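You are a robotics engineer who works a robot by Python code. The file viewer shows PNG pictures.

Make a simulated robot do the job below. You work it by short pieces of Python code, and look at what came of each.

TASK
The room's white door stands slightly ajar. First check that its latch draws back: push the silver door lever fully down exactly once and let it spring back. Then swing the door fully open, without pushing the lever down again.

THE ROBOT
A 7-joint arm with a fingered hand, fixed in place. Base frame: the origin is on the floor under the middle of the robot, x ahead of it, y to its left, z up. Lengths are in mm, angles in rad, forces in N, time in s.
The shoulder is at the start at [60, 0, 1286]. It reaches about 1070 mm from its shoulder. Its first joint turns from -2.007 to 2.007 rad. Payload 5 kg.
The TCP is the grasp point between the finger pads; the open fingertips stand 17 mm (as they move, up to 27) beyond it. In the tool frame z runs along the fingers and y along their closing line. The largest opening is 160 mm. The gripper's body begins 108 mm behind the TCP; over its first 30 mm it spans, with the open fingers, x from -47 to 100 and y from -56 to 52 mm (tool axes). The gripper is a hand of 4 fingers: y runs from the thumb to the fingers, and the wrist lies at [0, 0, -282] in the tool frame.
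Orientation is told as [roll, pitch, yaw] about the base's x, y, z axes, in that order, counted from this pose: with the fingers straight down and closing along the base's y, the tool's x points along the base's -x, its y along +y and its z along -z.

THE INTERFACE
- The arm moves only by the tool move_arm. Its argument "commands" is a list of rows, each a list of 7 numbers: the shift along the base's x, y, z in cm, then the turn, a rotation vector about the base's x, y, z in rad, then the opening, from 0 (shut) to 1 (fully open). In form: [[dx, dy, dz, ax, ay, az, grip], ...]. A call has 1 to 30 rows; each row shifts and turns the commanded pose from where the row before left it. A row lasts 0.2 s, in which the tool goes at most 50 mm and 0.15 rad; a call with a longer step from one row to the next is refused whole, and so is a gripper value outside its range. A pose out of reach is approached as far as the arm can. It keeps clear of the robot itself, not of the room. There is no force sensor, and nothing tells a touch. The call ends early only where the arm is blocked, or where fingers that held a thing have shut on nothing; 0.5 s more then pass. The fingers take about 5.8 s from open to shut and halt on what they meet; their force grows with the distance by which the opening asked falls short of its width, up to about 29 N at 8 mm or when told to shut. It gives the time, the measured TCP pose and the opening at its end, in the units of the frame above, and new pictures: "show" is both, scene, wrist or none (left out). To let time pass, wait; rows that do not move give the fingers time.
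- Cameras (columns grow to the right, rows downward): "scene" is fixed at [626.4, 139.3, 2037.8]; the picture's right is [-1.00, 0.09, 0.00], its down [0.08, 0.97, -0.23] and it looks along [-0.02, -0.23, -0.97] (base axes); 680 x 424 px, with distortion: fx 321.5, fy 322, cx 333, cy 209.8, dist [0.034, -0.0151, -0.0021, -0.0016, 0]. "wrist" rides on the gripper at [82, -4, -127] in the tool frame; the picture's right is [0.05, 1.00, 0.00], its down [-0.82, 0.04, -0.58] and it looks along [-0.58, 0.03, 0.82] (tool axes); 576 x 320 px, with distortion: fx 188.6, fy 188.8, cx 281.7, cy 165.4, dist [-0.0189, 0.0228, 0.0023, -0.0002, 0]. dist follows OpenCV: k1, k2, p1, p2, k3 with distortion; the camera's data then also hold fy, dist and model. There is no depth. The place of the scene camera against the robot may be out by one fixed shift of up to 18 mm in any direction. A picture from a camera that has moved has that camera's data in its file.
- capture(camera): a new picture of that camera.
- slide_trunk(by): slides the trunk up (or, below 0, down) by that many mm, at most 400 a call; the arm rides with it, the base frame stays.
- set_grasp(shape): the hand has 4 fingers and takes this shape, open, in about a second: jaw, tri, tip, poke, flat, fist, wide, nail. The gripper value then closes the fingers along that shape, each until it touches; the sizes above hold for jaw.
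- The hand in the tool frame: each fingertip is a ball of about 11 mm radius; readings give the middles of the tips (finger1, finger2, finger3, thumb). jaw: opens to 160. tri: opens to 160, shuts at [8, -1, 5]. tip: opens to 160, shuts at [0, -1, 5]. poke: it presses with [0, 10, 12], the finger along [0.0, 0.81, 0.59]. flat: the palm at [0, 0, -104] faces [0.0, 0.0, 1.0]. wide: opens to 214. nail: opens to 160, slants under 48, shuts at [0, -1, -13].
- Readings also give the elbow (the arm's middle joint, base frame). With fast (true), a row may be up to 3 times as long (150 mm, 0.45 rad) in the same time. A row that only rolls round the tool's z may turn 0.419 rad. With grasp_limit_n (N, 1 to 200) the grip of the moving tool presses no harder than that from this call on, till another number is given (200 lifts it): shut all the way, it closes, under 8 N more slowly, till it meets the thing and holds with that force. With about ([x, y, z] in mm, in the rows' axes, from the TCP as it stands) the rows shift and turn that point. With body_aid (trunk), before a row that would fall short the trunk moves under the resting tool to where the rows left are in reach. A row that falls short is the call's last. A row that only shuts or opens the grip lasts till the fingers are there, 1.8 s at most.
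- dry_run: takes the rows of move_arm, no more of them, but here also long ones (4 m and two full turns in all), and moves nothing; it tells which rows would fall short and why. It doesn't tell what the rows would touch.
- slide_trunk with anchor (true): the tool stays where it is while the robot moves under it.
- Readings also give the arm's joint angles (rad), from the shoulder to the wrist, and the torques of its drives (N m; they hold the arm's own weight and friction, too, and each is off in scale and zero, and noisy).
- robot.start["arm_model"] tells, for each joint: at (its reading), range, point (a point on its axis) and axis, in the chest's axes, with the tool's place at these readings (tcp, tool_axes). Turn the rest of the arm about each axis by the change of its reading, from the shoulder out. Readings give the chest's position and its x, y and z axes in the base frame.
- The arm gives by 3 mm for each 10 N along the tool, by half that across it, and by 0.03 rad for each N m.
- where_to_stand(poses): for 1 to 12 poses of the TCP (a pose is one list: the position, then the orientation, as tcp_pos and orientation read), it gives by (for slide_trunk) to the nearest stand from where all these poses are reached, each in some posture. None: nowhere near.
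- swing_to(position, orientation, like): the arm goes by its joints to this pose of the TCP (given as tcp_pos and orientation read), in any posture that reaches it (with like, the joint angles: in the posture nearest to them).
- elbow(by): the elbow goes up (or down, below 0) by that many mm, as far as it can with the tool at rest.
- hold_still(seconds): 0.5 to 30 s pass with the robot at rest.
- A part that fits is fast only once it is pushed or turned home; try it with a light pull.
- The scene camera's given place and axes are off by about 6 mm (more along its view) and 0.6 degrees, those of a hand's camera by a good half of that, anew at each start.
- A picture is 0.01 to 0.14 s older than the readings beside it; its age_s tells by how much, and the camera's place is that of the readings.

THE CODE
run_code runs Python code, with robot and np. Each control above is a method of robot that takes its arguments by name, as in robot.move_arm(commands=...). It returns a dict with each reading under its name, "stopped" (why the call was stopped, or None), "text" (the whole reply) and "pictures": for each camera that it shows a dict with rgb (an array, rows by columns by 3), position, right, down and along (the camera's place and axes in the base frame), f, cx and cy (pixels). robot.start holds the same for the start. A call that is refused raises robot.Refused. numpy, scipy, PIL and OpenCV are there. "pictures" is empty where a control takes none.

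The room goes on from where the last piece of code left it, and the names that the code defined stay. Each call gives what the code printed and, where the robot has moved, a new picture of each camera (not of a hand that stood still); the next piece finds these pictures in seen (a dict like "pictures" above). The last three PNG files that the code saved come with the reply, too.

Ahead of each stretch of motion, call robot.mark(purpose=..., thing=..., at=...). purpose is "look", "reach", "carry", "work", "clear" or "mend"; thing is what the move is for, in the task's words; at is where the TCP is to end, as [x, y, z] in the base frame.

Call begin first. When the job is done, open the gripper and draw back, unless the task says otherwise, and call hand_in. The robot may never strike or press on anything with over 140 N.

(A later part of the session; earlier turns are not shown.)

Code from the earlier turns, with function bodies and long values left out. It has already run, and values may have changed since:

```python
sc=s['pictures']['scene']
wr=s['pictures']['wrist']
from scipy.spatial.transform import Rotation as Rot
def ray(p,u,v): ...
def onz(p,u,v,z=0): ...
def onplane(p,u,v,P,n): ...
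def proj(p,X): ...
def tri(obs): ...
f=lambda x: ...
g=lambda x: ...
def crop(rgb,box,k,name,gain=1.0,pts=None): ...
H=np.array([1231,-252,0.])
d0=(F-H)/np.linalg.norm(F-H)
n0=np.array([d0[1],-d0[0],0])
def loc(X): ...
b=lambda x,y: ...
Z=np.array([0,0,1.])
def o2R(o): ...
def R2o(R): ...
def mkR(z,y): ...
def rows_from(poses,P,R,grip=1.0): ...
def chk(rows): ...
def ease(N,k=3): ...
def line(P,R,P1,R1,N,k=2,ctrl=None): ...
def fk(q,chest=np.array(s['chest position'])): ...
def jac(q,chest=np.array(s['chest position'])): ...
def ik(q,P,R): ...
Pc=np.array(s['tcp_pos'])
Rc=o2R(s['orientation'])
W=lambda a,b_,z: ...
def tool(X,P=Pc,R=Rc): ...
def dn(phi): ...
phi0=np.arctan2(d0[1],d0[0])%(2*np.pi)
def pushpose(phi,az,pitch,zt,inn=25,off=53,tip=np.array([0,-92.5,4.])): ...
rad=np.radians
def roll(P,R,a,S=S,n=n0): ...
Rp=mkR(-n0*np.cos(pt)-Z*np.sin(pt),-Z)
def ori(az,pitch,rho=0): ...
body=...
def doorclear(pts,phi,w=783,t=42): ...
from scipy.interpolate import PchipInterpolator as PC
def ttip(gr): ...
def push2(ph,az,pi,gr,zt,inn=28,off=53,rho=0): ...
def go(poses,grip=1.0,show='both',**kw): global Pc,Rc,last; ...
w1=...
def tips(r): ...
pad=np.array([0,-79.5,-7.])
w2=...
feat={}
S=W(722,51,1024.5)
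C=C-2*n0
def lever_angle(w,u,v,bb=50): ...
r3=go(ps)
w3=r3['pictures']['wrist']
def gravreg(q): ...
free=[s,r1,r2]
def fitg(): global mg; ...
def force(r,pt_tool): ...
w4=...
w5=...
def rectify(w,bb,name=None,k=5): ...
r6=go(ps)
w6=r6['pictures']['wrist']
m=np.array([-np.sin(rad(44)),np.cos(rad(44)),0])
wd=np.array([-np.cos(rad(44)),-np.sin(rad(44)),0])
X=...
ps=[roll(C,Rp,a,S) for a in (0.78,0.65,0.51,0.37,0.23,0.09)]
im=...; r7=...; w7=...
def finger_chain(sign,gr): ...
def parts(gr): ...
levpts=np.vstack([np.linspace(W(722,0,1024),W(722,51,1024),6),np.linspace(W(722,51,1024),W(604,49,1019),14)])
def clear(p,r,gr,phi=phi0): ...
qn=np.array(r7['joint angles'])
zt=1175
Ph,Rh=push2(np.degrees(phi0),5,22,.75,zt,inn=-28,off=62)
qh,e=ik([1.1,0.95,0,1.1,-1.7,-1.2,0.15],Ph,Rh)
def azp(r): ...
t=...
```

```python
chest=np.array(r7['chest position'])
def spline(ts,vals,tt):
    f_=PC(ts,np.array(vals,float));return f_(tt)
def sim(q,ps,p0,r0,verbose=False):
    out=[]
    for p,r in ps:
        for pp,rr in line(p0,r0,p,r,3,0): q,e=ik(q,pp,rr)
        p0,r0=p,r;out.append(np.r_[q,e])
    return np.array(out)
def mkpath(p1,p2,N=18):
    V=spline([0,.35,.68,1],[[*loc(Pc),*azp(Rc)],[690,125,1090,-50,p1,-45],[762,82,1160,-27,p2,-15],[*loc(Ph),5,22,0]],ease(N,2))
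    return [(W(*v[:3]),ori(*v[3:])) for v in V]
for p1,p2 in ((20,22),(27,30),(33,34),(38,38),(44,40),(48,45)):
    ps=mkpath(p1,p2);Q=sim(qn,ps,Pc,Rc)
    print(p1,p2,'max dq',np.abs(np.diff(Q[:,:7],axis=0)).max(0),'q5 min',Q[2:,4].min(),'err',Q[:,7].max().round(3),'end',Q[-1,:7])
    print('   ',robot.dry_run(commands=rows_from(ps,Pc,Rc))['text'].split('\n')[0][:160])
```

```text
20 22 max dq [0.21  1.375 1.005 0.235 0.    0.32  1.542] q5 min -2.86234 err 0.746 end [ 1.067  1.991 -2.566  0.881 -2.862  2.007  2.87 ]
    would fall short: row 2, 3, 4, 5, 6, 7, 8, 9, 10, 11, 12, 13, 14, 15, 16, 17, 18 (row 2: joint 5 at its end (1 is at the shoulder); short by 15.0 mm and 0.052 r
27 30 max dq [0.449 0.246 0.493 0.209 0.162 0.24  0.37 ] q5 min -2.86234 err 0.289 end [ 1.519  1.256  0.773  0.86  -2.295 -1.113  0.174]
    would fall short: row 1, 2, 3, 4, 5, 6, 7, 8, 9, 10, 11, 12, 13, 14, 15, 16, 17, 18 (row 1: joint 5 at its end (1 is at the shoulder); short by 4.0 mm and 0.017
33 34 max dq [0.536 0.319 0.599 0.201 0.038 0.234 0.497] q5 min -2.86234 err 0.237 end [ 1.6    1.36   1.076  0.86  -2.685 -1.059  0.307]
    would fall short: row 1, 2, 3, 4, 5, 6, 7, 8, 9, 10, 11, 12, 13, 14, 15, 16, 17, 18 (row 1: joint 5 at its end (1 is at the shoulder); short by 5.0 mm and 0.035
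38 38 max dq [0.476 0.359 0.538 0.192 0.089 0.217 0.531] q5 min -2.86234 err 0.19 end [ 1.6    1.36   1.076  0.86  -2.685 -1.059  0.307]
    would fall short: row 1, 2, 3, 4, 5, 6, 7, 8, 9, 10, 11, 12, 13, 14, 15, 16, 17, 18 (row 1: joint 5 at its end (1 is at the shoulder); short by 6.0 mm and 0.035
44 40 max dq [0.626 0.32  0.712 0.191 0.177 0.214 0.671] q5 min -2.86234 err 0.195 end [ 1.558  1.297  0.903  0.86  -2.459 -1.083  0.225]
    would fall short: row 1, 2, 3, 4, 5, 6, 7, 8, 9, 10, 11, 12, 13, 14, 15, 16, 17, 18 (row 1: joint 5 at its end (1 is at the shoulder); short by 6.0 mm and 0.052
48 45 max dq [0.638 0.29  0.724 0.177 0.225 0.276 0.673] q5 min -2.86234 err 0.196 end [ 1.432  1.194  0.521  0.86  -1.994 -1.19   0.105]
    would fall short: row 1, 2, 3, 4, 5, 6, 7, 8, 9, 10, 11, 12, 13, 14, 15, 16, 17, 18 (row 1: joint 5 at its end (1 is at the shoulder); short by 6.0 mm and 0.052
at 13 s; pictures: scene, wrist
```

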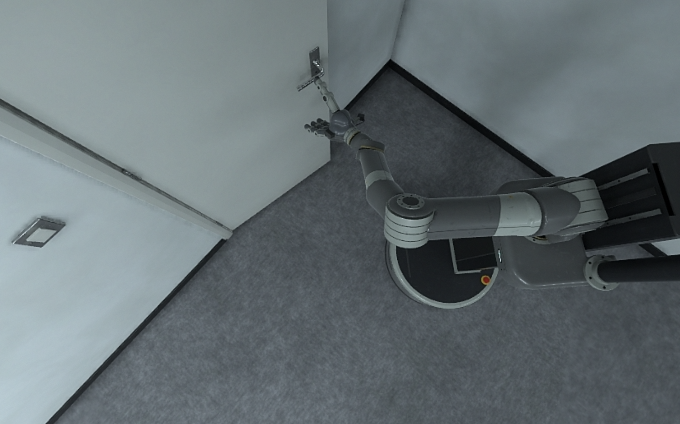

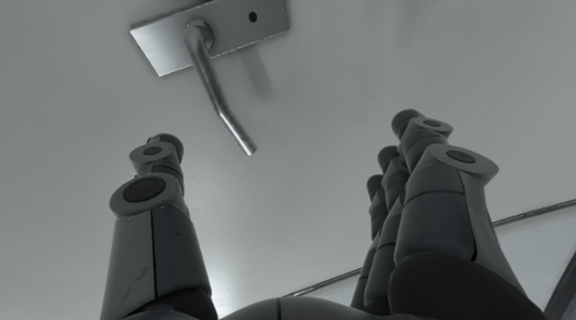

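```python
def hybrid(qa,qb,wp,ts,N=18,sw=lambda t:t):
    tt=ease(N,2);V=spline(ts,wp,tt);q=qa.copy();out=[];Qs=[]
    e0=Rot.from_matrix(Rc@fk(qa,chest)[1].T).as_rotvec()
    for t,v in zip(tt,V):
        u=sw(t)
        for j in (2,4,5,6): q[j]=qa[j]+(qb[j]-qa[j])*u
        for _ in range(20):
            p,r,_,_=fk(q,chest);q[[0,1,3]]+=np.linalg.solve(jac(q,chest)[:3][:,[0,1,3]],(W(*v)-p)/1000)
        out.append((W(*v),Rot.from_rotvec(e0*(1-t)).as_matrix()@r));Qs.append(q.copy())
    return out,np.array(Qs),tt
ps,Qs,tt=hybrid(qn,qh,[loc(Pc),[675,130,1085],[750,95,1160],loc(Ph)],[0,.35,.7,1])
grs=[max(.75,1-.02*(i+1)) for i in range(len(ps))]
for (p,r),q,gr in zip(ps,Qs,grs): print(loc(p).round(),azp(r).round(),clear(p,r,gr),q.round(2))
rows=rows_from(ps,Pc,Rc,grs);chk(rows);print(robot.dry_run(commands=rows)['text'])
print(sim(qn,ps,Pc,Rc).round(2))
```

```text
[631. 120. 992.] [-55.  13. -70.] [ 83. 122. 209. 207.  50.] [-0.1   1.38 -0.81  1.8  -2.85  0.91  0.76]
[ 635.  123. 1005.] [-58.  16. -67.] [ 85. 124. 205. 211.  58.] [-0.08  1.28 -0.77  1.82 -2.79  0.82  0.73]
[ 642.  127. 1024.] [-62.  21. -63.] [ 86. 127. 198. 215.  68.] [-0.03  1.13 -0.71  1.84 -2.71  0.67  0.69]
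[ 650.  129. 1042.] [-65.  27. -58.] [ 86. 129. 188. 217.  75.] [ 0.03  1.   -0.65  1.84 -2.63  0.53  0.64]
[ 659.  130. 1059.] [-65.  33. -53.] [ 85. 130. 178. 219.  76.] [ 0.11  0.88 -0.59  1.84 -2.55  0.38  0.6 ]
[ 669.  130. 1076.] [-64.  38. -48.] [ 83. 131. 167. 220.  78.] [ 0.2   0.79 -0.53  1.82 -2.46  0.24  0.56]
[ 679.  130. 1091.] [-61.  43. -42.] [ 81. 131. 157. 220.  85.] [ 0.3   0.71 -0.47  1.81 -2.38  0.1   0.51]
[ 693.  127. 1107.] [-56.  47. -35.] [ 77. 129. 146. 219.  96.] [ 0.41  0.66 -0.41  1.78 -2.3  -0.05  0.47]
[ 708.  122. 1123.] [-49.  50. -28.] [ 70. 125. 133. 215. 109.] [ 0.52  0.62 -0.35  1.74 -2.22 -0.19  0.42]
[ 723.  115. 1138.] [-41.  51. -20.] [ 61. 120. 120. 209. 120.] [ 0.64  0.6  -0.29  1.69 -2.14 -0.34  0.38]
[ 737.  106. 1150.] [-33.  51. -12.] [ 52. 114. 107. 201. 128.] [ 0.76  0.61 -0.23  1.64 -2.05 -0.48  0.33]
[ 748.   97. 1159.] [-24.  50.  -5.] [ 43. 108.  95. 191. 131.] [ 0.87  0.63 -0.17  1.57 -1.97 -0.63  0.29]
[ 757.   86. 1164.] [-16.  47.   0.] [ 33. 101.  87. 178. 132.] [ 0.98  0.68 -0.12  1.49 -1.89 -0.77  0.24]
[ 764.   70. 1169.] [-9. 43.  4.] [ 22.  91.  81. 159. 129.] [ 1.07  0.75 -0.06  1.39 -1.81 -0.92  0.2 ]
[ 771.   50. 1173.] [-3. 37.  5.] [ 19.  78.  79. 136. 125.] [ 1.16  0.85  0.    1.25 -1.72 -1.06  0.16]
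[ 776.   28. 1176.] [ 2. 30.  4.] [ 18.  64.  78. 109. 118.] [ 1.23  0.98  0.06  1.08 -1.64 -1.2   0.11]
[ 779.   12. 1176.] [ 4. 25.  2.] [ 19.  53.  79.  91. 112.] [ 1.26  1.08  0.1   0.94 -1.59 -1.3   0.08]
[ 780.    4. 1177.] [ 5. 22. -0.] [ 23.  48.  80.  81. 109.] [ 1.27  1.14  0.12  0.86 -1.56 -1.35  0.07]
18 rows; max step 23.150984638387722 0.15392316787613525
every row is in reach
fingertips at the last pose, as now bent (base frame): [[561.0, -586.0, 1147.0], [572.0, -585.0, 1174.0], [583.0, -584.0, 1202.0], [586.0, -768.0, 1176.0]]
[[-0.1   1.39 -0.81  1.79 -2.83  0.91  0.77  0.  ]
 [-0.1   1.31 -0.8   1.81 -2.78  0.8   0.77  0.  ]
 [-0.09  1.18 -0.78  1.83 -2.72  0.63  0.79  0.  ]
 [-0.05  1.06 -0.75  1.84 -2.69  0.47  0.82  0.  ]
 [ 0.01  0.95 -0.72  1.83 -2.69  0.33  0.86  0.  ]
 [ 0.11  0.84 -0.65  1.82 -2.71  0.19  0.9   0.  ]
 [ 0.25  0.73 -0.54  1.81 -2.74  0.08  0.92  0.  ]
 [ 0.44  0.65 -0.37  1.78 -2.77 -0.03  0.91  0.  ]
 [ 0.66  0.6  -0.17  1.74 -2.76 -0.13  0.88  0.  ]
 [ 0.89  0.59  0.03  1.7  -2.72 -0.23  0.8   0.  ]
 [ 1.09  0.61  0.21  1.64 -2.65 -0.34  0.7   0.  ]
 [ 1.25  0.66  0.35  1.57 -2.58 -0.44  0.61  0.  ]
 [ 1.37  0.73  0.47  1.49 -2.51 -0.55  0.52  0.  ]
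 [ 1.46  0.83  0.56  1.39 -2.46 -0.67  0.43  0.  ]
 [ 1.52  0.95  0.64  1.26 -2.41 -0.8   0.35  0.  ]
 [ 1.55  1.1   0.73  1.09 -2.38 -0.94  0.27  0.  ]
 [ 1.54  1.21  0.78  0.95 -2.35 -1.04  0.21  0.  ]
 [ 1.53  1.27  0.81  0.86 -2.34 -1.1   0.18  0.  ]]
at 13 s; pictures: scene, wrist
```

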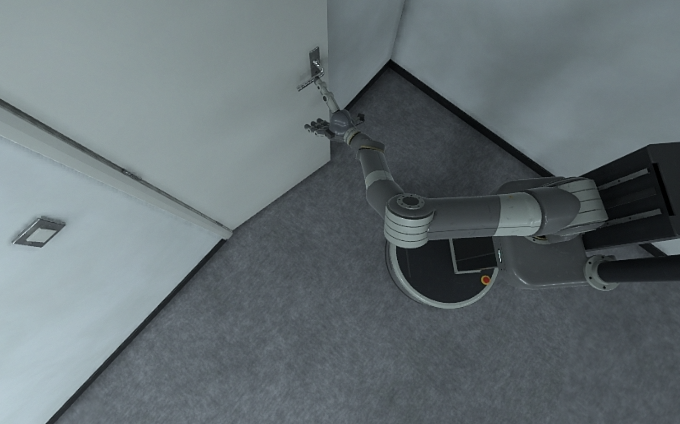

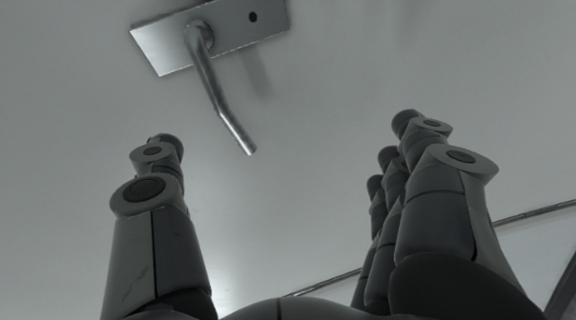

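```python
zt=1190
Ph,Rh=push2(np.degrees(phi0),5,25,.75,zt,inn=-28,off=62)
qh,e=ik([1.1,0.95,0,1.1,-1.7,-1.2,0.15],Ph,Rh)
ps,Qs,tt=hybrid(qn,qh,[loc(Pc),[680,128,1120],[755,92,1182],loc(Ph)],[0,.35,.7,1],N=20)
grs=[max(.75,1-.02*(i+1)) for i in range(len(ps))]
cl=np.array([clear(p,r,gr) for (p,r),gr in zip(ps,grs)]);print(cl.min(0))
prof=[(213,5,25,.75,72),(203,15,32,.6,56),(193,30,42,.5,53),(183,45,50,.5,53),(173,55,55,.5,53),(163,58,55,.5,53),(153,52,53,.5,53),(143,44,47,.5,53),(133,32,39,.5,53),(123,18,32,.5,53),(113,8,28,.5,53)]
sw=[push2(ph,az,pi,gr,zt,off=off) for ph,az,pi,gr,off in prof]
for (p,r),pr in zip(sw,prof):print(pr,clear(p,r,pr[3],rad(pr[0])))
t2=robot.dry_run(commands=rows_from(ps[1:]+sw,Pc,Rc))['text'];print(t2)
rows=rows_from(ps,Pc,Rc,grs);chk(rows);t=robot.dry_run(commands=rows)['text'];print(t)
if t.startswith('every') and t2.startswith('every') and cl.min()>12:
    robot.mark(purpose='reach',thing="white door (its free edge)",at=[float(v) for v in Ph])
    r8=go(ps,grs);w8=r8['pictures']['wrist'];free.append(r8)
    crop(w8['rgb'],(0,0,576,320),3,'a.png',1.4,proj(w8,[W(783,b_,z_) for b_ in (0,-42) for z_ in (1100,1150,1200,1250)]))
    crop(r8['pictures']['scene']['rgb'],(280,0,440,110),8,'b.png',1.5)
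```

```text
[20. 47. 75. 81. 52.]
(213, 5, 25, 0.75, 72) [  6.  37.  22.  61. 121.]
(203, 15, 32, 0.6, 56) [  3.  49.  33. 206. 151.]
(193, 30, 42, 0.5, 53) [ -1.  34.  26. 323. 210.]
(183, 45, 50, 0.5, 53) [ -1.  35.  21. 423. 307.]
(173, 55, 55, 0.5, 53) [ -1.  43.  21. 512. 395.]
(163, 58, 55, 0.5, 53) [ -1.  54.  28. 586. 477.]
(153, 52, 53, 0.5, 53) [ -1.  57.  34. 659. 569.]
(143, 44, 47, 0.5, 53) [ -1.  59.  47. 705. 658.]
(133, 32, 39, 0.5, 53) [ -1.  58.  61. 735. 751.]
(123, 18, 32, 0.5, 53) [ -1.  56.  72. 739. 850.]
(113, 8, 28, 0.5, 53) [ -1.  57.  78. 712. 939.]
every row is in reach
fingertips at the last pose, as now bent (base frame): [[855.0, 560.0, 1163.0], [869.0, 562.0, 1190.0], [883.0, 564.0, 1216.0], [892.0, 381.0, 1191.0]]
20 rows; max step 26.22619580692378 0.14105792051336224
every row is in reach
fingertips at the last pose, as now bent (base frame): [[560.0, -587.0, 1162.0], [572.0, -586.0, 1189.0], [585.0, -584.0, 1217.0], [586.0, -768.0, 1191.0]]
20 rows; max step 26.22619580692378 0.14105792051336224
time: 17.7
tcp_pos: [573.8, -675.1, 1190.1]
orientation: [-0.009, -1.136, 0.097]
grip_width: 119.5
shape: jaw
fingertips: [[30.2, 70.7, 7.3], [0.6, 70.4, 7.7], [-29.7, 70.6, 7.2], [0.4, -72.4, 4.5]]
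joint angles: [1.374, 1.141, 0.393, 0.843, -1.918, -1.241, 0.157]
joint torques: [-0.01, -34.61, 4.0, -15.51, 1.45, 0.29, 0.02]
elbow: [145.3, -355.3, 1415.1]
joints allow a turn about the tool's z of: [2.793, -3.316]
trunk travel left (down, up): [-895.0, 95.0]
chest position: [-1.1, -1.5, 1285.9]
chest axes: [[1.0, -0.0001, -0.0001], [0.0001, 1.0, 0.0002], [0.0001, -0.0002, 1.0]]
stopped None | err [-0.943 -0.842 -1.717] [-0.    -0.001  0.001]
at 18 s; pictures: scene, wrist, a.png, b.png
```

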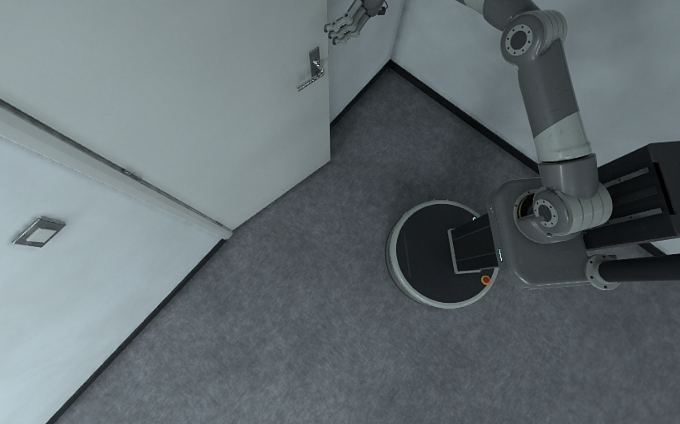

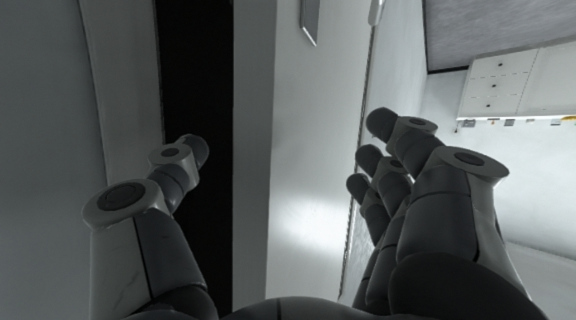

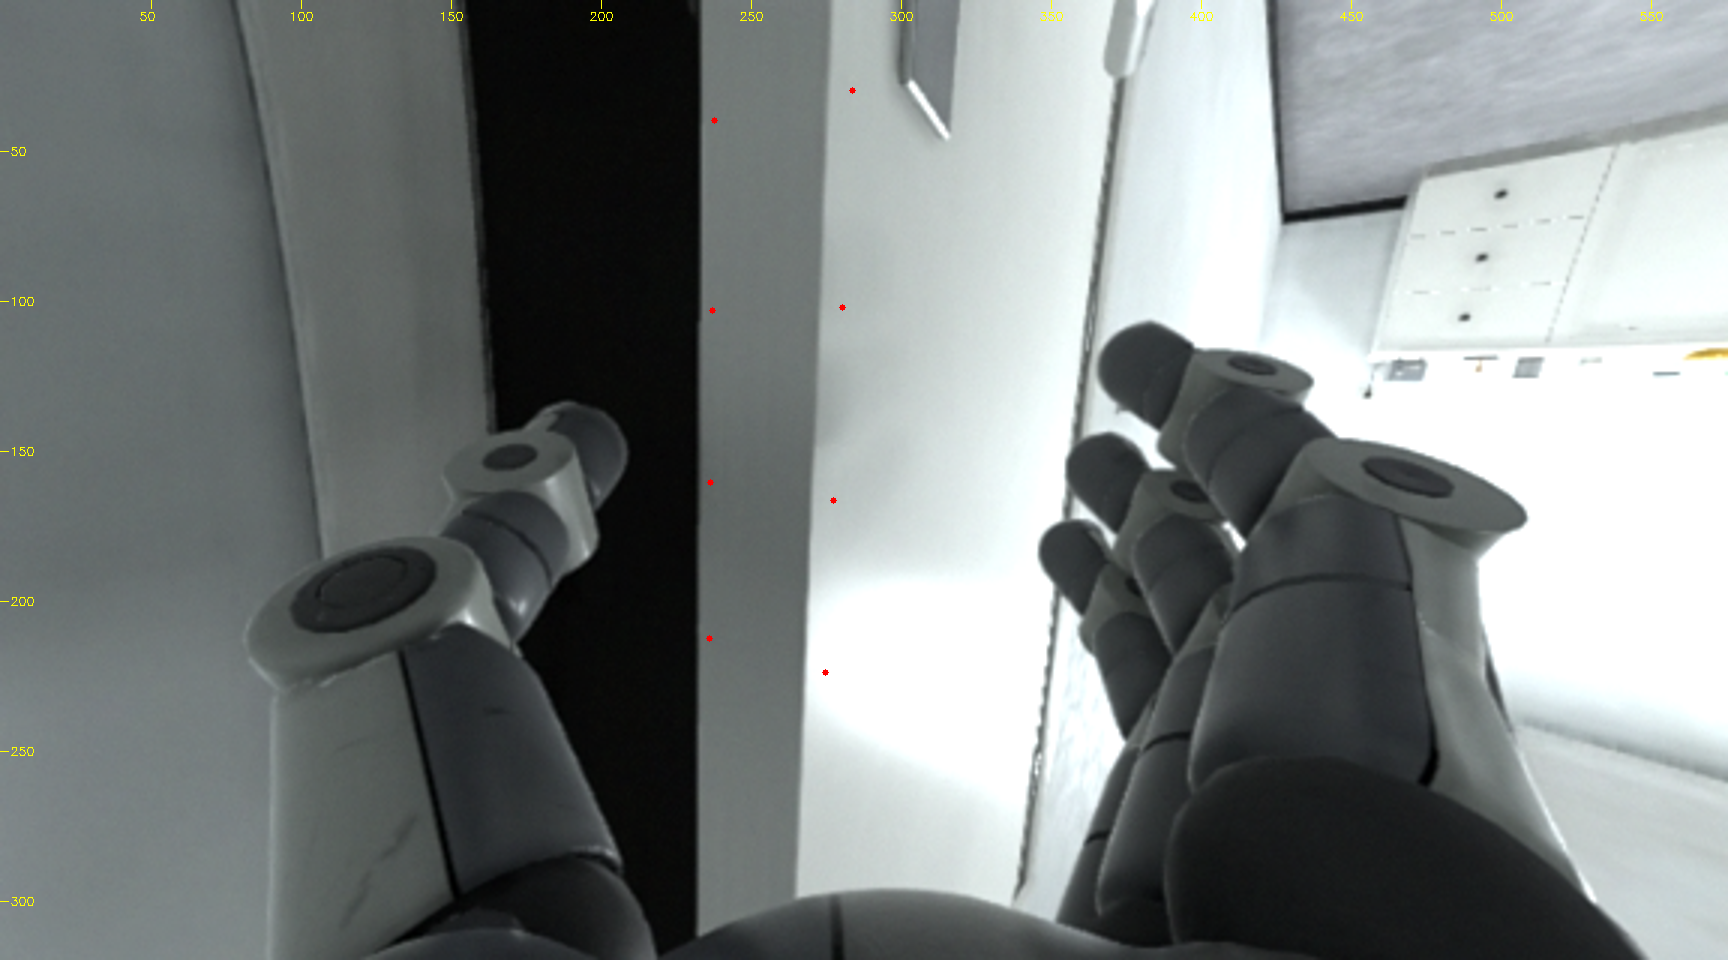

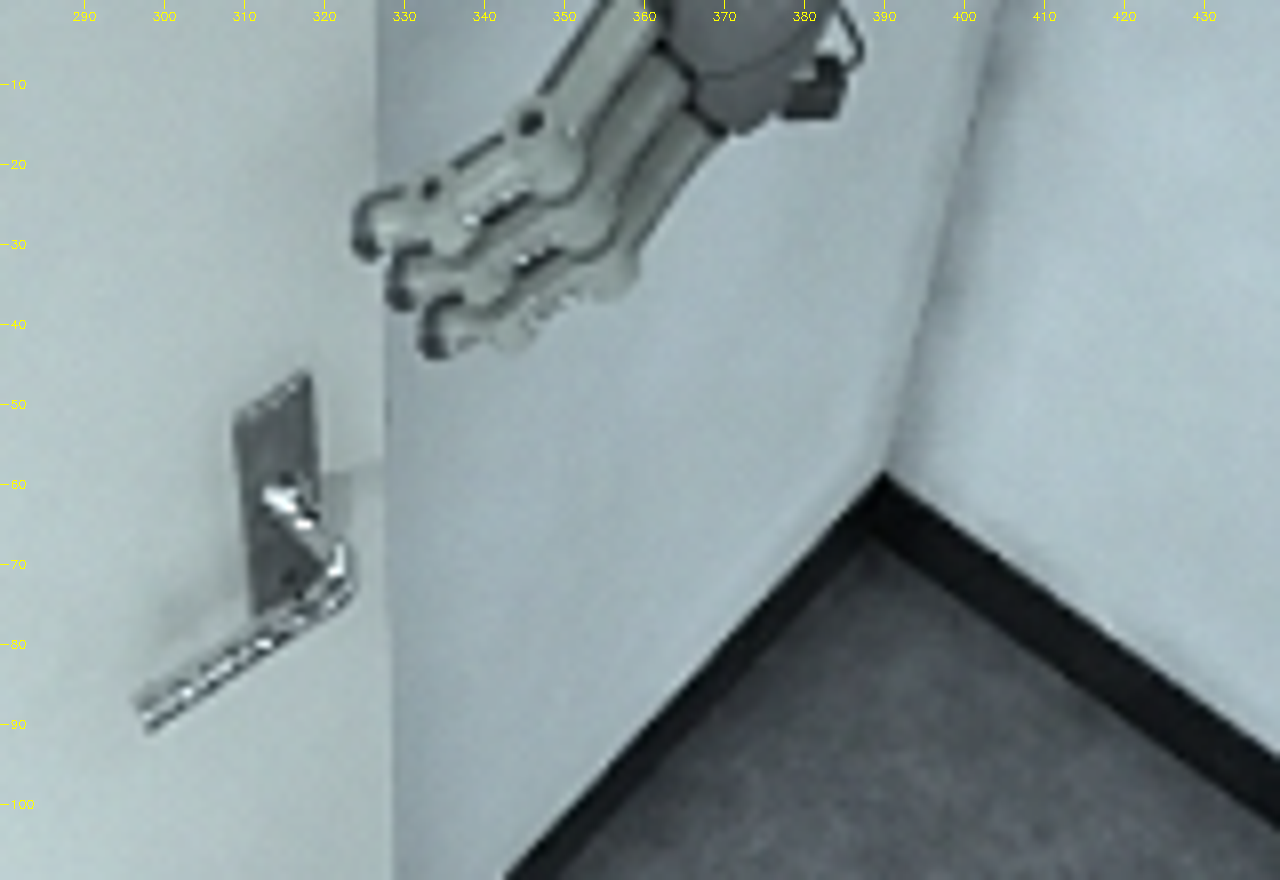

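```python
def vline(obs):
    A_=[];b_=[]
    for p,u,v in obs:
        o,d=ray(p,u,v);nn=np.array([-d[1],d[0]]);nn/=np.linalg.norm(nn);A_.append(nn);b_.append(nn@o[:2])
    X=np.linalg.lstsq(np.array(A_),np.array(b_),rcond=None)[0];return np.r_[X,0],np.array(A_)@X-b_
s8=r8['pictures']['scene']
X,e=vline([(w8,g(829),g(50)),(w8,g(812),g(500)),(w8,g(799),g(850)),(s8,326.8,10),(s8,328.4,100),(w5,g(848),g(0)),(w3,g(912),g(0))]);print('front corner',X,loc(X),e)
for u,v in ((700,100),(698,500),(697,850)):print('back corner',loc(onplane(w8,g(u),g(v),X,d0)))
X,e=vline([(w8,g(1116),g(100)),(w8,g(1090),g(300)),(w8,g(1037),g(770)),(sc,f(0),f(258)),(sc,f(316),f(430)),(sc,f(550),f(560)),(w7,g(895),g(882)),(w1,g(705),g(868))]);print('hinge',X,loc(X),e)
P8=np.array(r8['tcp_pos']);R8=o2R(r8['orientation'])
for nm,(u,v),xx in (('th distal',(510,457),12),('th mid',(363,590),13),('f1 distal',(1252,365),42),('f1 mid',(1408,476),43)):
    print(nm,tool(onplane(w8,g(u),g(v),P8+R8[:,0]*xx,R8[:,0]),P8,R8))
print([loc(t) for t in tips(r8)])
for u,v in ((470,50),(494,400),(240,50),(318,500)):
    X=onplane(w8,g(u),g(v),H,m);print('frame',(X-H)@wd,loc(X))
crop(w8['rgb'],(140,0,300,320),3,'a.png',4)
```

```text
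front corner [ 576.088 -684.055    0.   ] [784.573  -5.124   0.   ] [ 0.675  0.332 -0.032  2.316  0.006 -1.535 -0.872]
back corner [ 784.573  -45.401 1095.305]
back corner [ 784.573  -45.265 1205.614]
back corner [ 784.573  -45.049 1327.125]
hinge [1232.712 -252.905    0.   ] [-0.942 -1.692  0.   ] [ 1.082  2.959 -2.539  1.747  2.114 -3.326 -0.855 -0.952]
th distal [ 12.    -74.84  -22.244]
th mid [ 13.    -76.896 -64.019]
f1 distal [ 42.     75.049 -24.938]
f1 mid [ 43.     70.302 -65.828]
[array([ 753.915,   68.841, 1159.367]), array([ 742.674,   62.651, 1186.046]), array([ 731.658,   57.152, 1213.736]), array([ 812.089,  -62.166, 1188.116])]
frame 794.395629048689 [ 779.904 -151.044 1061.19 ]
frame 794.1977683624963 [ 779.71  -151.006 1180.492]
frame 848.8619586950354 [ 833.377 -161.4   1088.612]
frame 846.8065089645878 [ 831.359 -161.009 1213.473]
at 18 s; pictures: a.png
```

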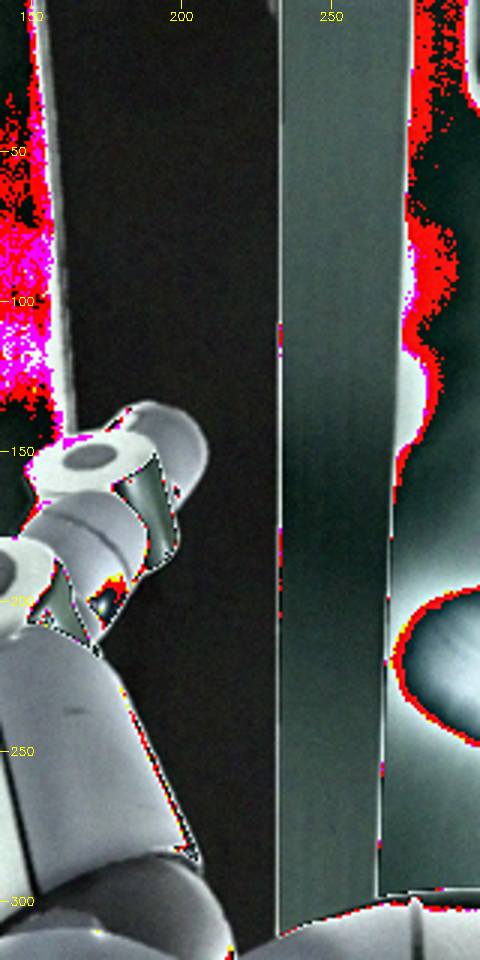

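```python
def crop_safe(rgb,*a,**k): return crop(rgb.astype(float),*a,**k)
H=np.array([1232.7,-253.,0]);Fc=np.array([576.1,-684.1,0]);DW=np.linalg.norm(Fc-H);d0=(Fc-H)/DW;n0=np.array([d0[1],-d0[0],0]);phi0=np.arctan2(d0[1],d0[0])%(2*np.pi);ph0=np.degrees(phi0);print(DW,ph0)
doorclear.__defaults__=(DW,40);clear.__defaults__=(phi0,)
def push2(ph,az,pi,gr,zt,inn=30,off=51.5,rho=0):
    d,n=dn(rad(ph));T=H+(DW-inn)*d-off*n+zt*Z;R=ori(az,pi,rho);return T-R@ttip(gr),R
prof=np.array([(ph0,5,25,.75,68),(203,15,32,.62,56),(193,30,42,.5,52),(183,45,50,.5,51.5),(173,55,55,.5,51.5),(163,58,55,.5,51.5),(153,52,53,.5,51.5),(143,44,47,.5,51.5),(133,32,39,.5,51.5),(123,18,32,.5,51.5),(113,8,28,.5,51.5),(103,0,22,.5,51.5)])[::-1]
pf=PC(prof[:,0],prof[:,1:])
def sweep_pose(ph,**k):
    az,pi,gr,off=pf(ph);return push2(ph,az,pi,gr,zt,off=off,**k),float(gr)
ent=[push2(ph0,5,25,.75,zt,inn=i,off=o) for i,o in ((-16,61),(2,66),(20,69),(30,68))]
for p,r in ent:print(clear(p,r,.75))
phs=ph0+(164-ph0)*ease(28,4)
sw=[sweep_pose(ph) for ph in phs]
print(np.array([clear(p,r,gr,rad(ph)) for ((p,r),gr),ph in zip(sw,phs)]).T)
Q=sim(np.array(r8['joint angles']),ent+[x[0] for x in sw],Pc,Rc)
for q,ph in list(zip(Q[4:],phs))[::4]:
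    pts=fk(q[:7])[2];print(round(ph),q.round(2),pts[3].round(),'arm-door',doorclear(np.linspace(pts[3],pts[5],10),rad(ph)).min().round())
t=robot.dry_run(commands=rows_from(ent[2:]+[x[0] for x in sw],Pc,Rc,.75))['text'];print(t)
if t.startswith('every'):
    robot.mark(purpose='reach',thing="white door (its free edge)",at=[float(v) for v in ent[-1][0]])
    r9=go(ent,.75);w9=r9['pictures']['wrist'];free.append(r9)
    crop(w9['rgb'],(0,0,576,320),3,'a.png',1.4,proj(w9,[W(DW,b_,z_) for b_ in (0,-40) for z_ in (1100,1150,1200,1250)]))
```

```text
785.4748691078538 213.28746609703813
[ 15.  48.  65.  77. 122.]
[ 12.  43.  47.  69. 120.]
[  8.  40.  30.  63. 120.]
[  3.  41.  21.  62. 121.]
[[  3.   3.   4.   4.   5.   6.   5.   3.   2.   1.   1.   0.   0.  -0.
   -0.  -0.  -0.  -0.  -0.  -0.  -0.  -0.  -0.  -0.  -0.  -0.  -0.  -0.]
 [ 41.  43.  45.  48.  50.  51.  52.  51.  47.  41.  36.  34.  33.  32.
   33.  34.  35.  36.  37.  38.  40.  42.  45.  47.  49.  50.  51.  51.]
 [ 22.  23.  24.  26.  28.  29.  31.  32.  32.  29.  26.  25.  23.  22.
   21.  20.  20.  19.  19.  19.  20.  21.  23.  24.  25.  26.  27.  27.]
 [ 68.  80.  98. 121. 150. 179. 206. 233. 260. 284. 306. 327. 348. 369.
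  389. 409. 429. 449. 468. 486. 503. 519. 535. 550. 562. 571. 577. 580.]
 [121. 123. 127. 135. 148. 150. 151. 156. 166. 179. 194. 212. 230. 251.
  271. 292. 312. 333. 353. 370. 385. 400. 417. 433. 447. 458. 465. 468.]]
213 [ 1.3   1.12  0.39  0.87 -1.93 -1.15  0.15  0.  ] [ 173. -347. 1420.] arm-door 203.0
207 [ 1.4   0.94  0.4   1.21 -1.92 -1.16  0.01  0.  ] [ 134. -325. 1486.] arm-door 205.0
199 [ 1.45  0.74  0.4   1.48 -1.99 -1.25 -0.05  0.  ] [ 111. -284. 1546.] arm-door 203.0
191 [ 1.43  0.57  0.39  1.69 -2.11 -1.32 -0.1   0.  ] [ 109. -235. 1592.] arm-door 185.0
182 [ 1.39  0.39  0.42  1.91 -2.19 -1.31 -0.17  0.  ] [ 109. -175. 1630.] arm-door 170.0
174 [ 1.32  0.22  0.49  2.11 -2.22 -1.25 -0.21  0.  ] [ 108. -109. 1656.] arm-door 161.0
166 [ 1.24  0.08  0.58  2.27 -2.13 -1.16 -0.22  0.  ] [ 102.  -54. 1669.] arm-door 166.0
every row is in reach
fingertips at the last pose, as now bent (base frame): [[375.0, -50.0, 1171.0], [388.0, -29.0, 1188.0], [401.0, -8.0, 1205.0], [508.0, -106.0, 1191.0]]
4 rows; max step 18.68154169226938 0.0034665974632451767
time: 18.9
tcp_pos: [628.1, -654.9, 1190.7]
orientation: [-0.007, -1.135, 0.092]
grip_width: 119.6
shape: jaw
fingertips: [[30.2, 70.7, 7.3], [0.6, 70.4, 7.7], [-29.7, 70.6, 7.2], [0.3, -72.5, 3.9]]
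joint angles: [1.285, 1.141, 0.37, 0.836, -1.909, -1.162, 0.157]
joint torques: [-0.42, -33.59, 3.79, -15.97, 1.34, 0.04, 0.03]
elbow: [176.3, -346.1, 1415.7]
joints allow a turn about the tool's z of: [2.793, -3.316]
trunk travel left (down, up): [-895.0, 95.0]
chest position: [-1.3, -1.7, 1285.9]
chest axes: [[1.0, -0.0002, 0.0001], [0.0002, 1.0, 0.0003], [-0.0001, -0.0003, 1.0]]
stopped None | err [-0.198 -2.307 -1.117] [-0.003 -0.001 -0.002]
at 19 s; pictures: scene, wrist, a.png
```

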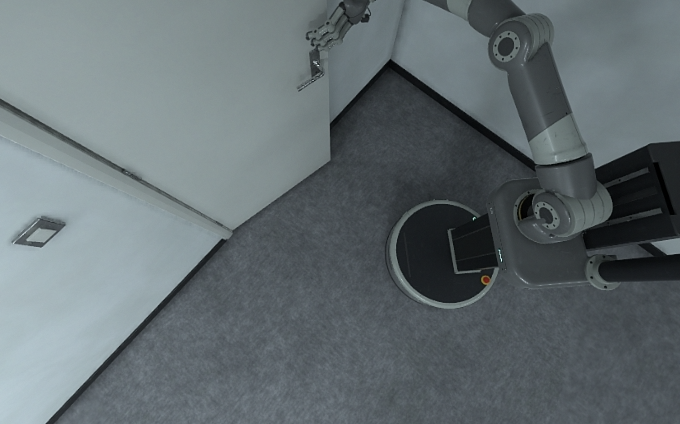

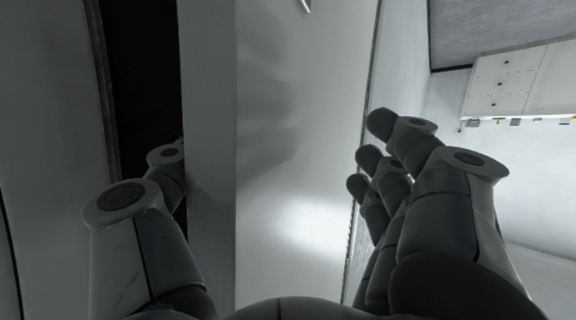

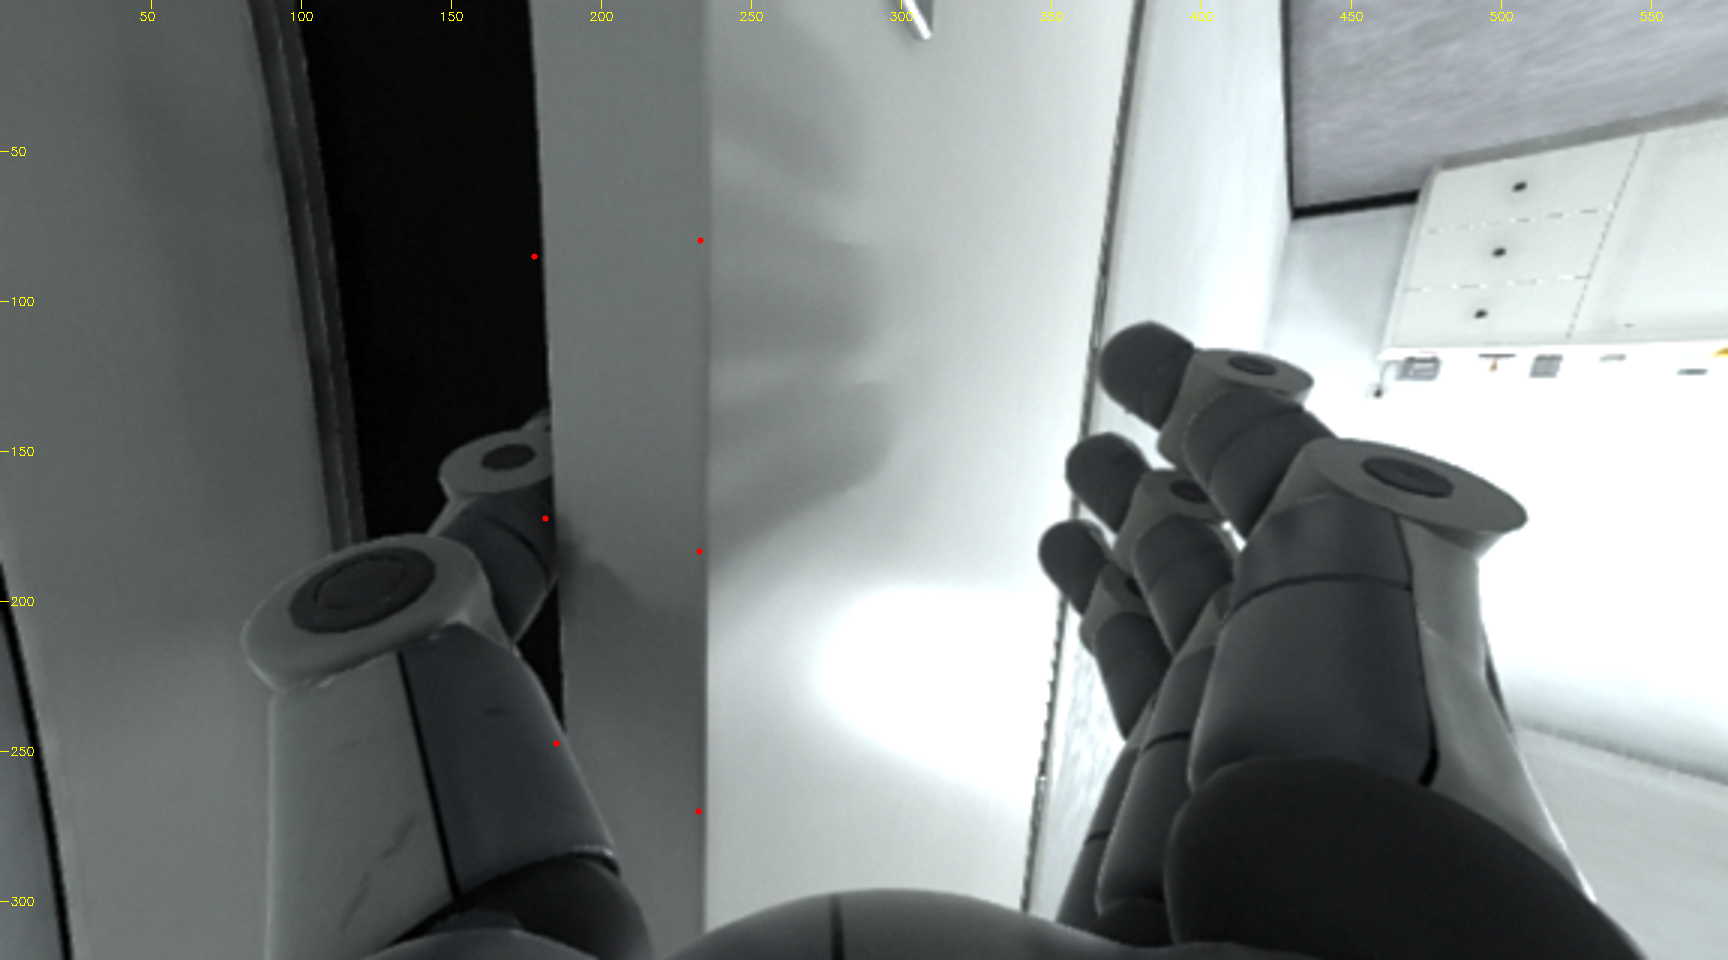

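```python
ps=[x[0] for x in sw];grs=[x[1] for x in sw]
t=robot.dry_run(commands=rows_from(ps,Pc,Rc,grs))['text'];print(t)
def edgepts(ph,zs=(1100,1150,1200,1250)):
    d,n=dn(rad(ph));return [H+DW*d+b_*n+z_*Z for b_ in (0,-40) for z_ in zs]
if t.startswith('every'):
    robot.mark(purpose='work',thing='white door',at=[float(v) for v in ps[-1][0]])
    r10=go(ps,grs);w10=r10['pictures']['wrist'];phc=phs[-1]
    print(fitg());print('force',force(r10,ttip(.5)))
    crop_safe(w10['rgb'],(0,0,576,320),3,'a.png',1.4,proj(w10,edgepts(phc)))
    crop_safe(r10['pictures']['scene']['rgb'],(0,0,680,424),2,'b.png',1.4,proj(sc,edgepts(phc,(8,1190))))
```

```text
every row is in reach
fingertips at the last pose, as now bent (base frame): [[375.0, -50.0, 1171.0], [388.0, -29.0, 1188.0], [401.0, -8.0, 1205.0], [509.0, -107.0, 1191.0]]
28 rows; max step 28.6752643684385 0.068542590274893
time: 24.8
tcp_pos: [446.1, -69.5, 1193.6]
orientation: [0.0, -0.612, 1.011]
grip_width: 79.7
shape: jaw
fingertips: [[29.5, 49.9, 5.6], [0.3, 50.4, 5.5], [-29.9, 50.4, 6.0], [-0.2, -52.8, 4.2]]
joint angles: [1.175, 0.051, 0.581, 2.302, -2.101, -1.133, -0.206]
joint torques: [-0.64, -9.93, 0.45, -13.66, 0.77, -0.23, 0.04]
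elbow: [98.3, -39.6, 1670.8]
joints allow a turn about the tool's z of: [3.142, -2.793]
trunk travel left (down, up): [-895.0, 95.0]
chest position: [-1.1, -1.3, 1285.6]
chest axes: [[1.0, 0.0, 0.0], [0.0, 1.0, 0.0], [0.0, 0.0, 1.0]]
stopped None | err [-0.385 -0.995  0.078] [ 0.001 -0.001 -0.001]
[[-0.128  1.286  0.005 -2.642  0.05  -0.03  -0.03 ]
 [-0.388 -1.023  2.895 -2.987  0.008  0.616 -0.04 ]
 [ 0.133 -0.958  3.003 -3.368 -0.016  0.495 -0.01 ]
 [-0.557 -1.101  4.8   -2.486  0.188  0.386 -0.08 ]
 [-0.009  0.483 -1.193 -2.951  0.354  0.111  0.02 ]
 [-0.418  1.692 -1.139 -3.212  0.283 -0.137  0.03 ]]
force [ 0.538  0.705 -3.695]
at 25 s; pictures: scene, wrist, a.png, b.png
```

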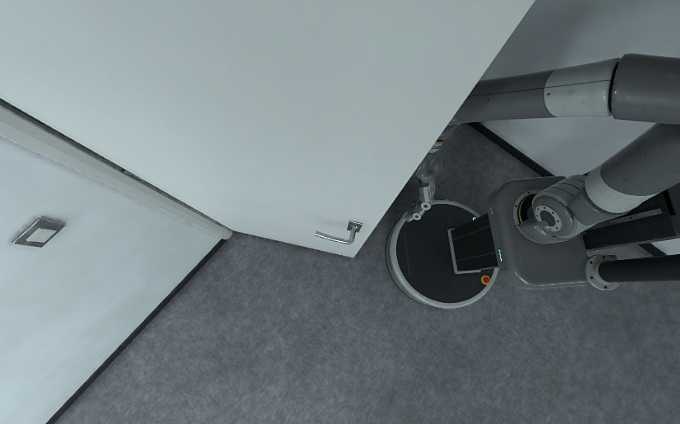

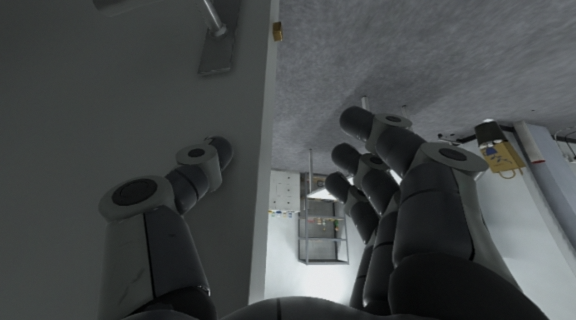

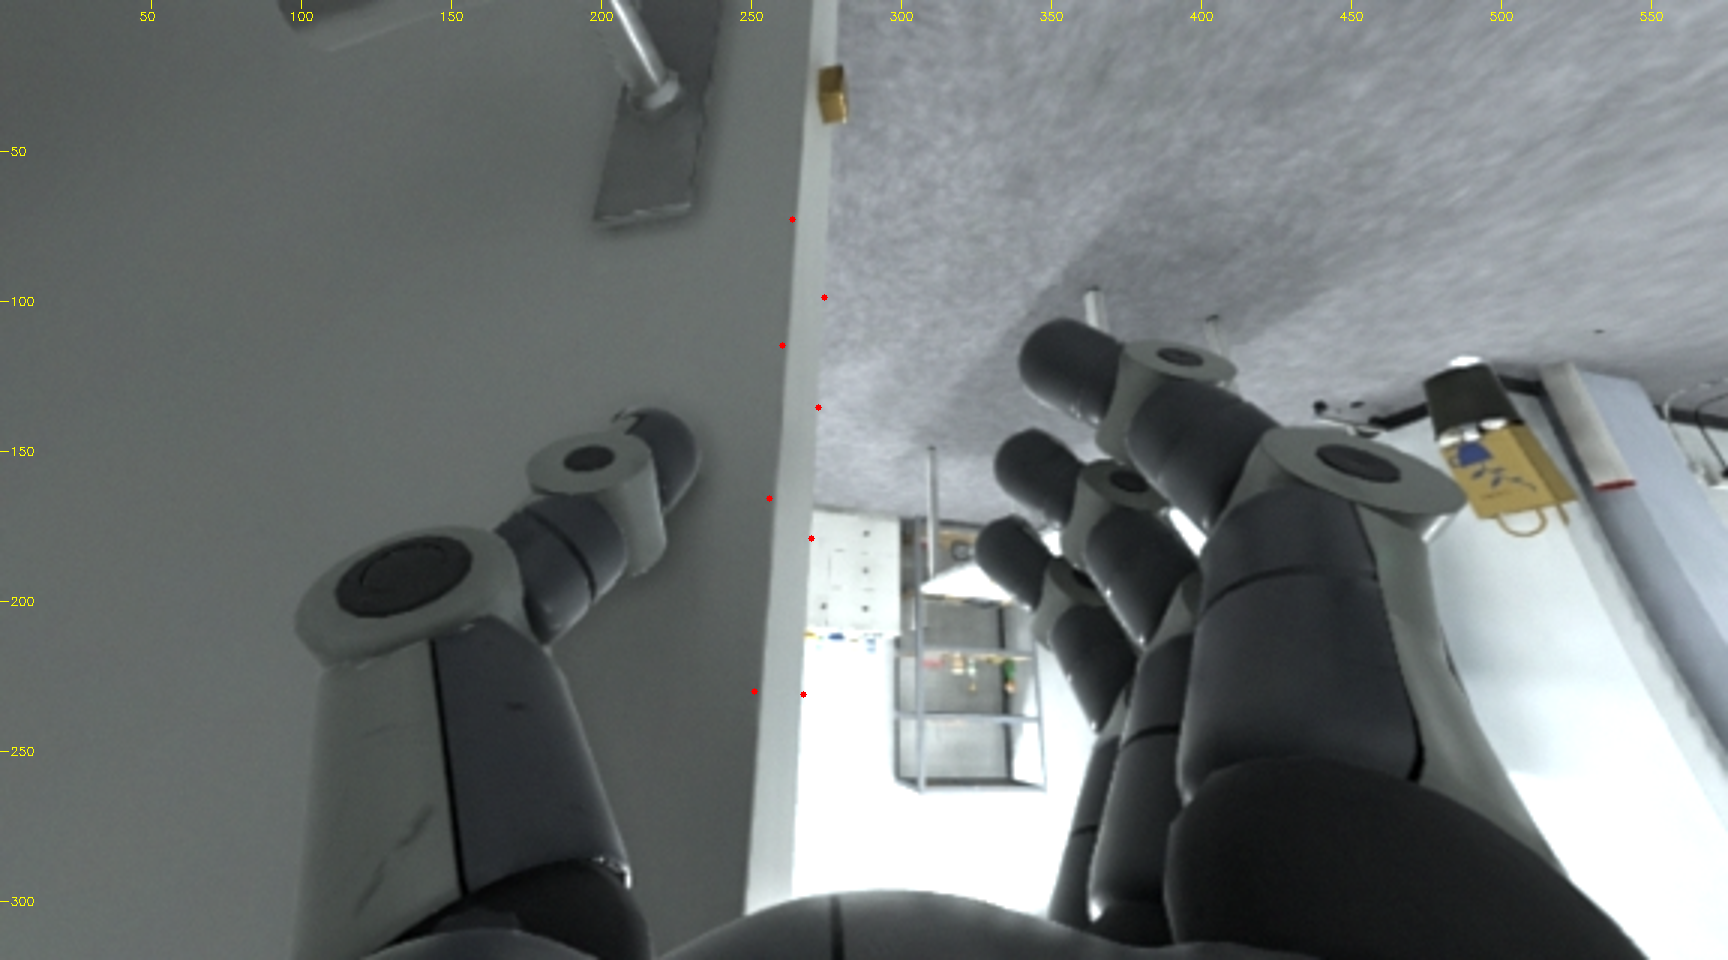

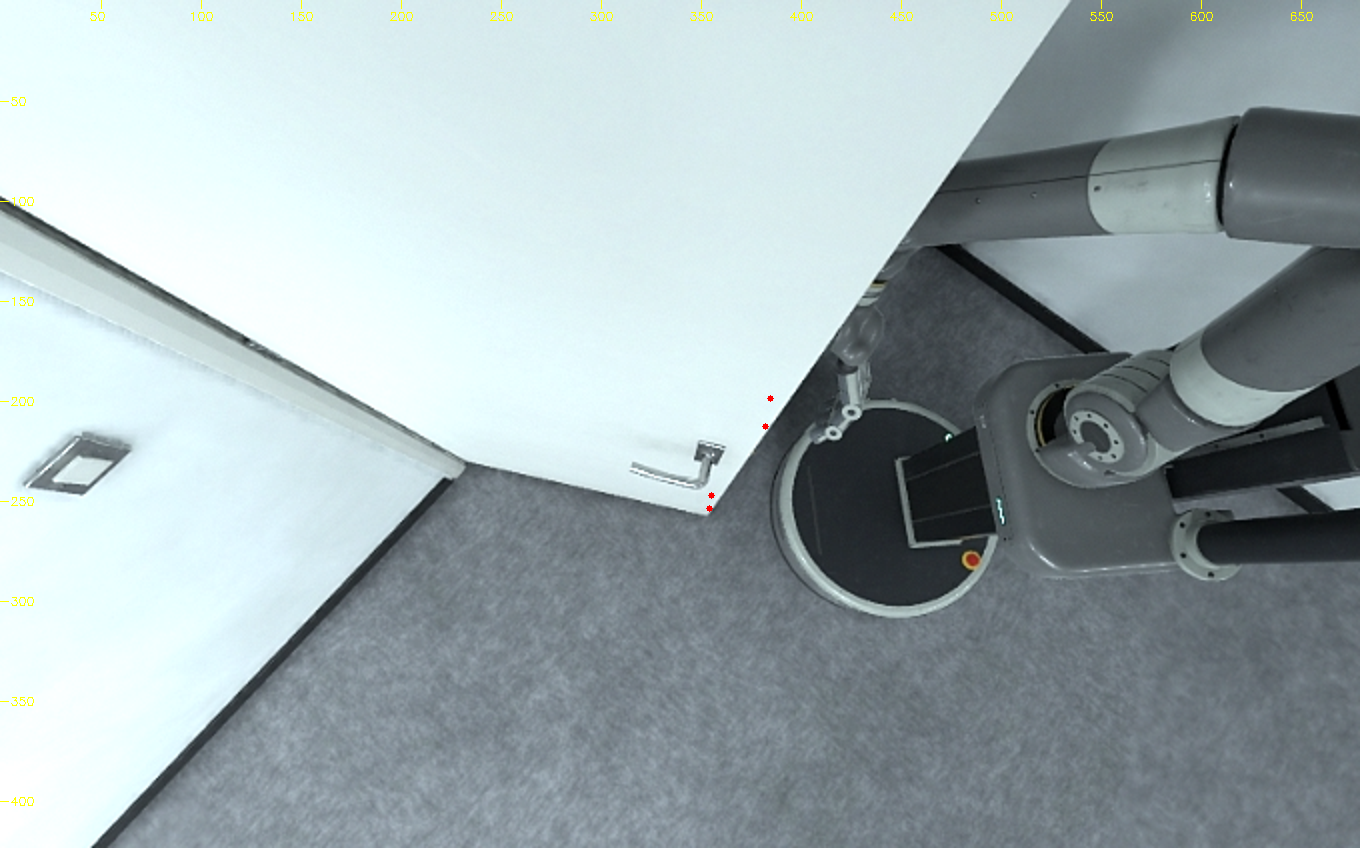

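```python
print(robot.dry_run(commands=rows_from([sweep_pose(ph)[0] for ph in np.arange(162,105,-2.)],Pc,Rc,.5))['text'])
import io,contextlib
hist=[]
def step(dph,N=3):
    global phc
    pp=[phc-dph*t for t in ease(N,1)];ps=[sweep_pose(p)[0] for p in pp]
    robot.mark(purpose='work',thing='white door',at=[float(v) for v in ps[-1][0]])
    with contextlib.redirect_stdout(io.StringIO()): r=go(ps,.5)
    phc=pp[-1];d,n=dn(rad(phc));e=(np.array(r['tcp_pos'])-Pc);Fv=force(r,ttip(.5));hist.append((phc,r))
    dev=np.linalg.norm(np.array(r['fingertips'][3])-ttip(.5))
    print(round(224-phc,1),'deg; lag',round(-e@n,1),'F',round(-Fv@n,1),Fv,'thumb',r['fingertips'][3],r['joint angles'],r['stopped'])
    return bool(-e@n>4 or -Fv@n>7 or dev>3.5 or r['stopped'])
for dph in (4,3.5,3.5,3,3,3,2.5,2.5,2.5,2.5):
    if step(dph):break
rl=hist[-1][1];wl=rl['pictures']['wrist'];print(rl['text'])
crop_safe(wl['rgb'],(0,0,576,320),3,'a.png',1.4,proj(wl,edgepts(phc)))
```

```text
would fall short: row 28, 29 (row 28: the arm is stretched; short by 8.0 mm and 0.017 rad; no clear posture reaches the last pose from here; with body_aid the robot looks for a place from which the rows are in reach)
fingertips at the last pose, as now bent (base frame): [[960.0, 560.0, 1162.0], [973.0, 560.0, 1189.0], [985.0, 561.0, 1217.0], [975.0, 457.0, 1190.0]]
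64.0 deg; lag 4.0 F 0.1 [-0.251 -0.067 -2.489] thumb [-0.2, -52.8, 4.2] [1.098, 0.005, 0.632, 2.353, -2.035, -1.052, -0.176] None
time: 25.9
tcp_pos: [458.9, -20.6, 1192.2]
orientation: [-0.002, -0.62, 0.996]
grip_width: 79.6
shape: jaw
fingertips: [[29.5, 49.9, 5.6], [0.3, 50.4, 5.5], [-29.9, 50.4, 6.0], [-0.2, -52.8, 4.2]]
joint angles: [1.098, 0.005, 0.632, 2.353, -2.035, -1.052, -0.176]
joint torques: [-0.59, -8.98, 0.38, -12.92, 0.77, -0.17, -0.02]
elbow: [95.9, -22.2, 1672.2]
joints allow a turn about the tool's z of: [3.142, -2.793]
trunk travel left (down, up): [-895.0, 95.0]
chest position: [-1.4, -1.7, 1285.6]
chest axes: [[1.0, 0.0001, 0.0002], [-0.0001, 1.0, 0.0003], [-0.0002, -0.0003, 1.0]]
at 26 s; pictures: scene, wrist, a.png
```

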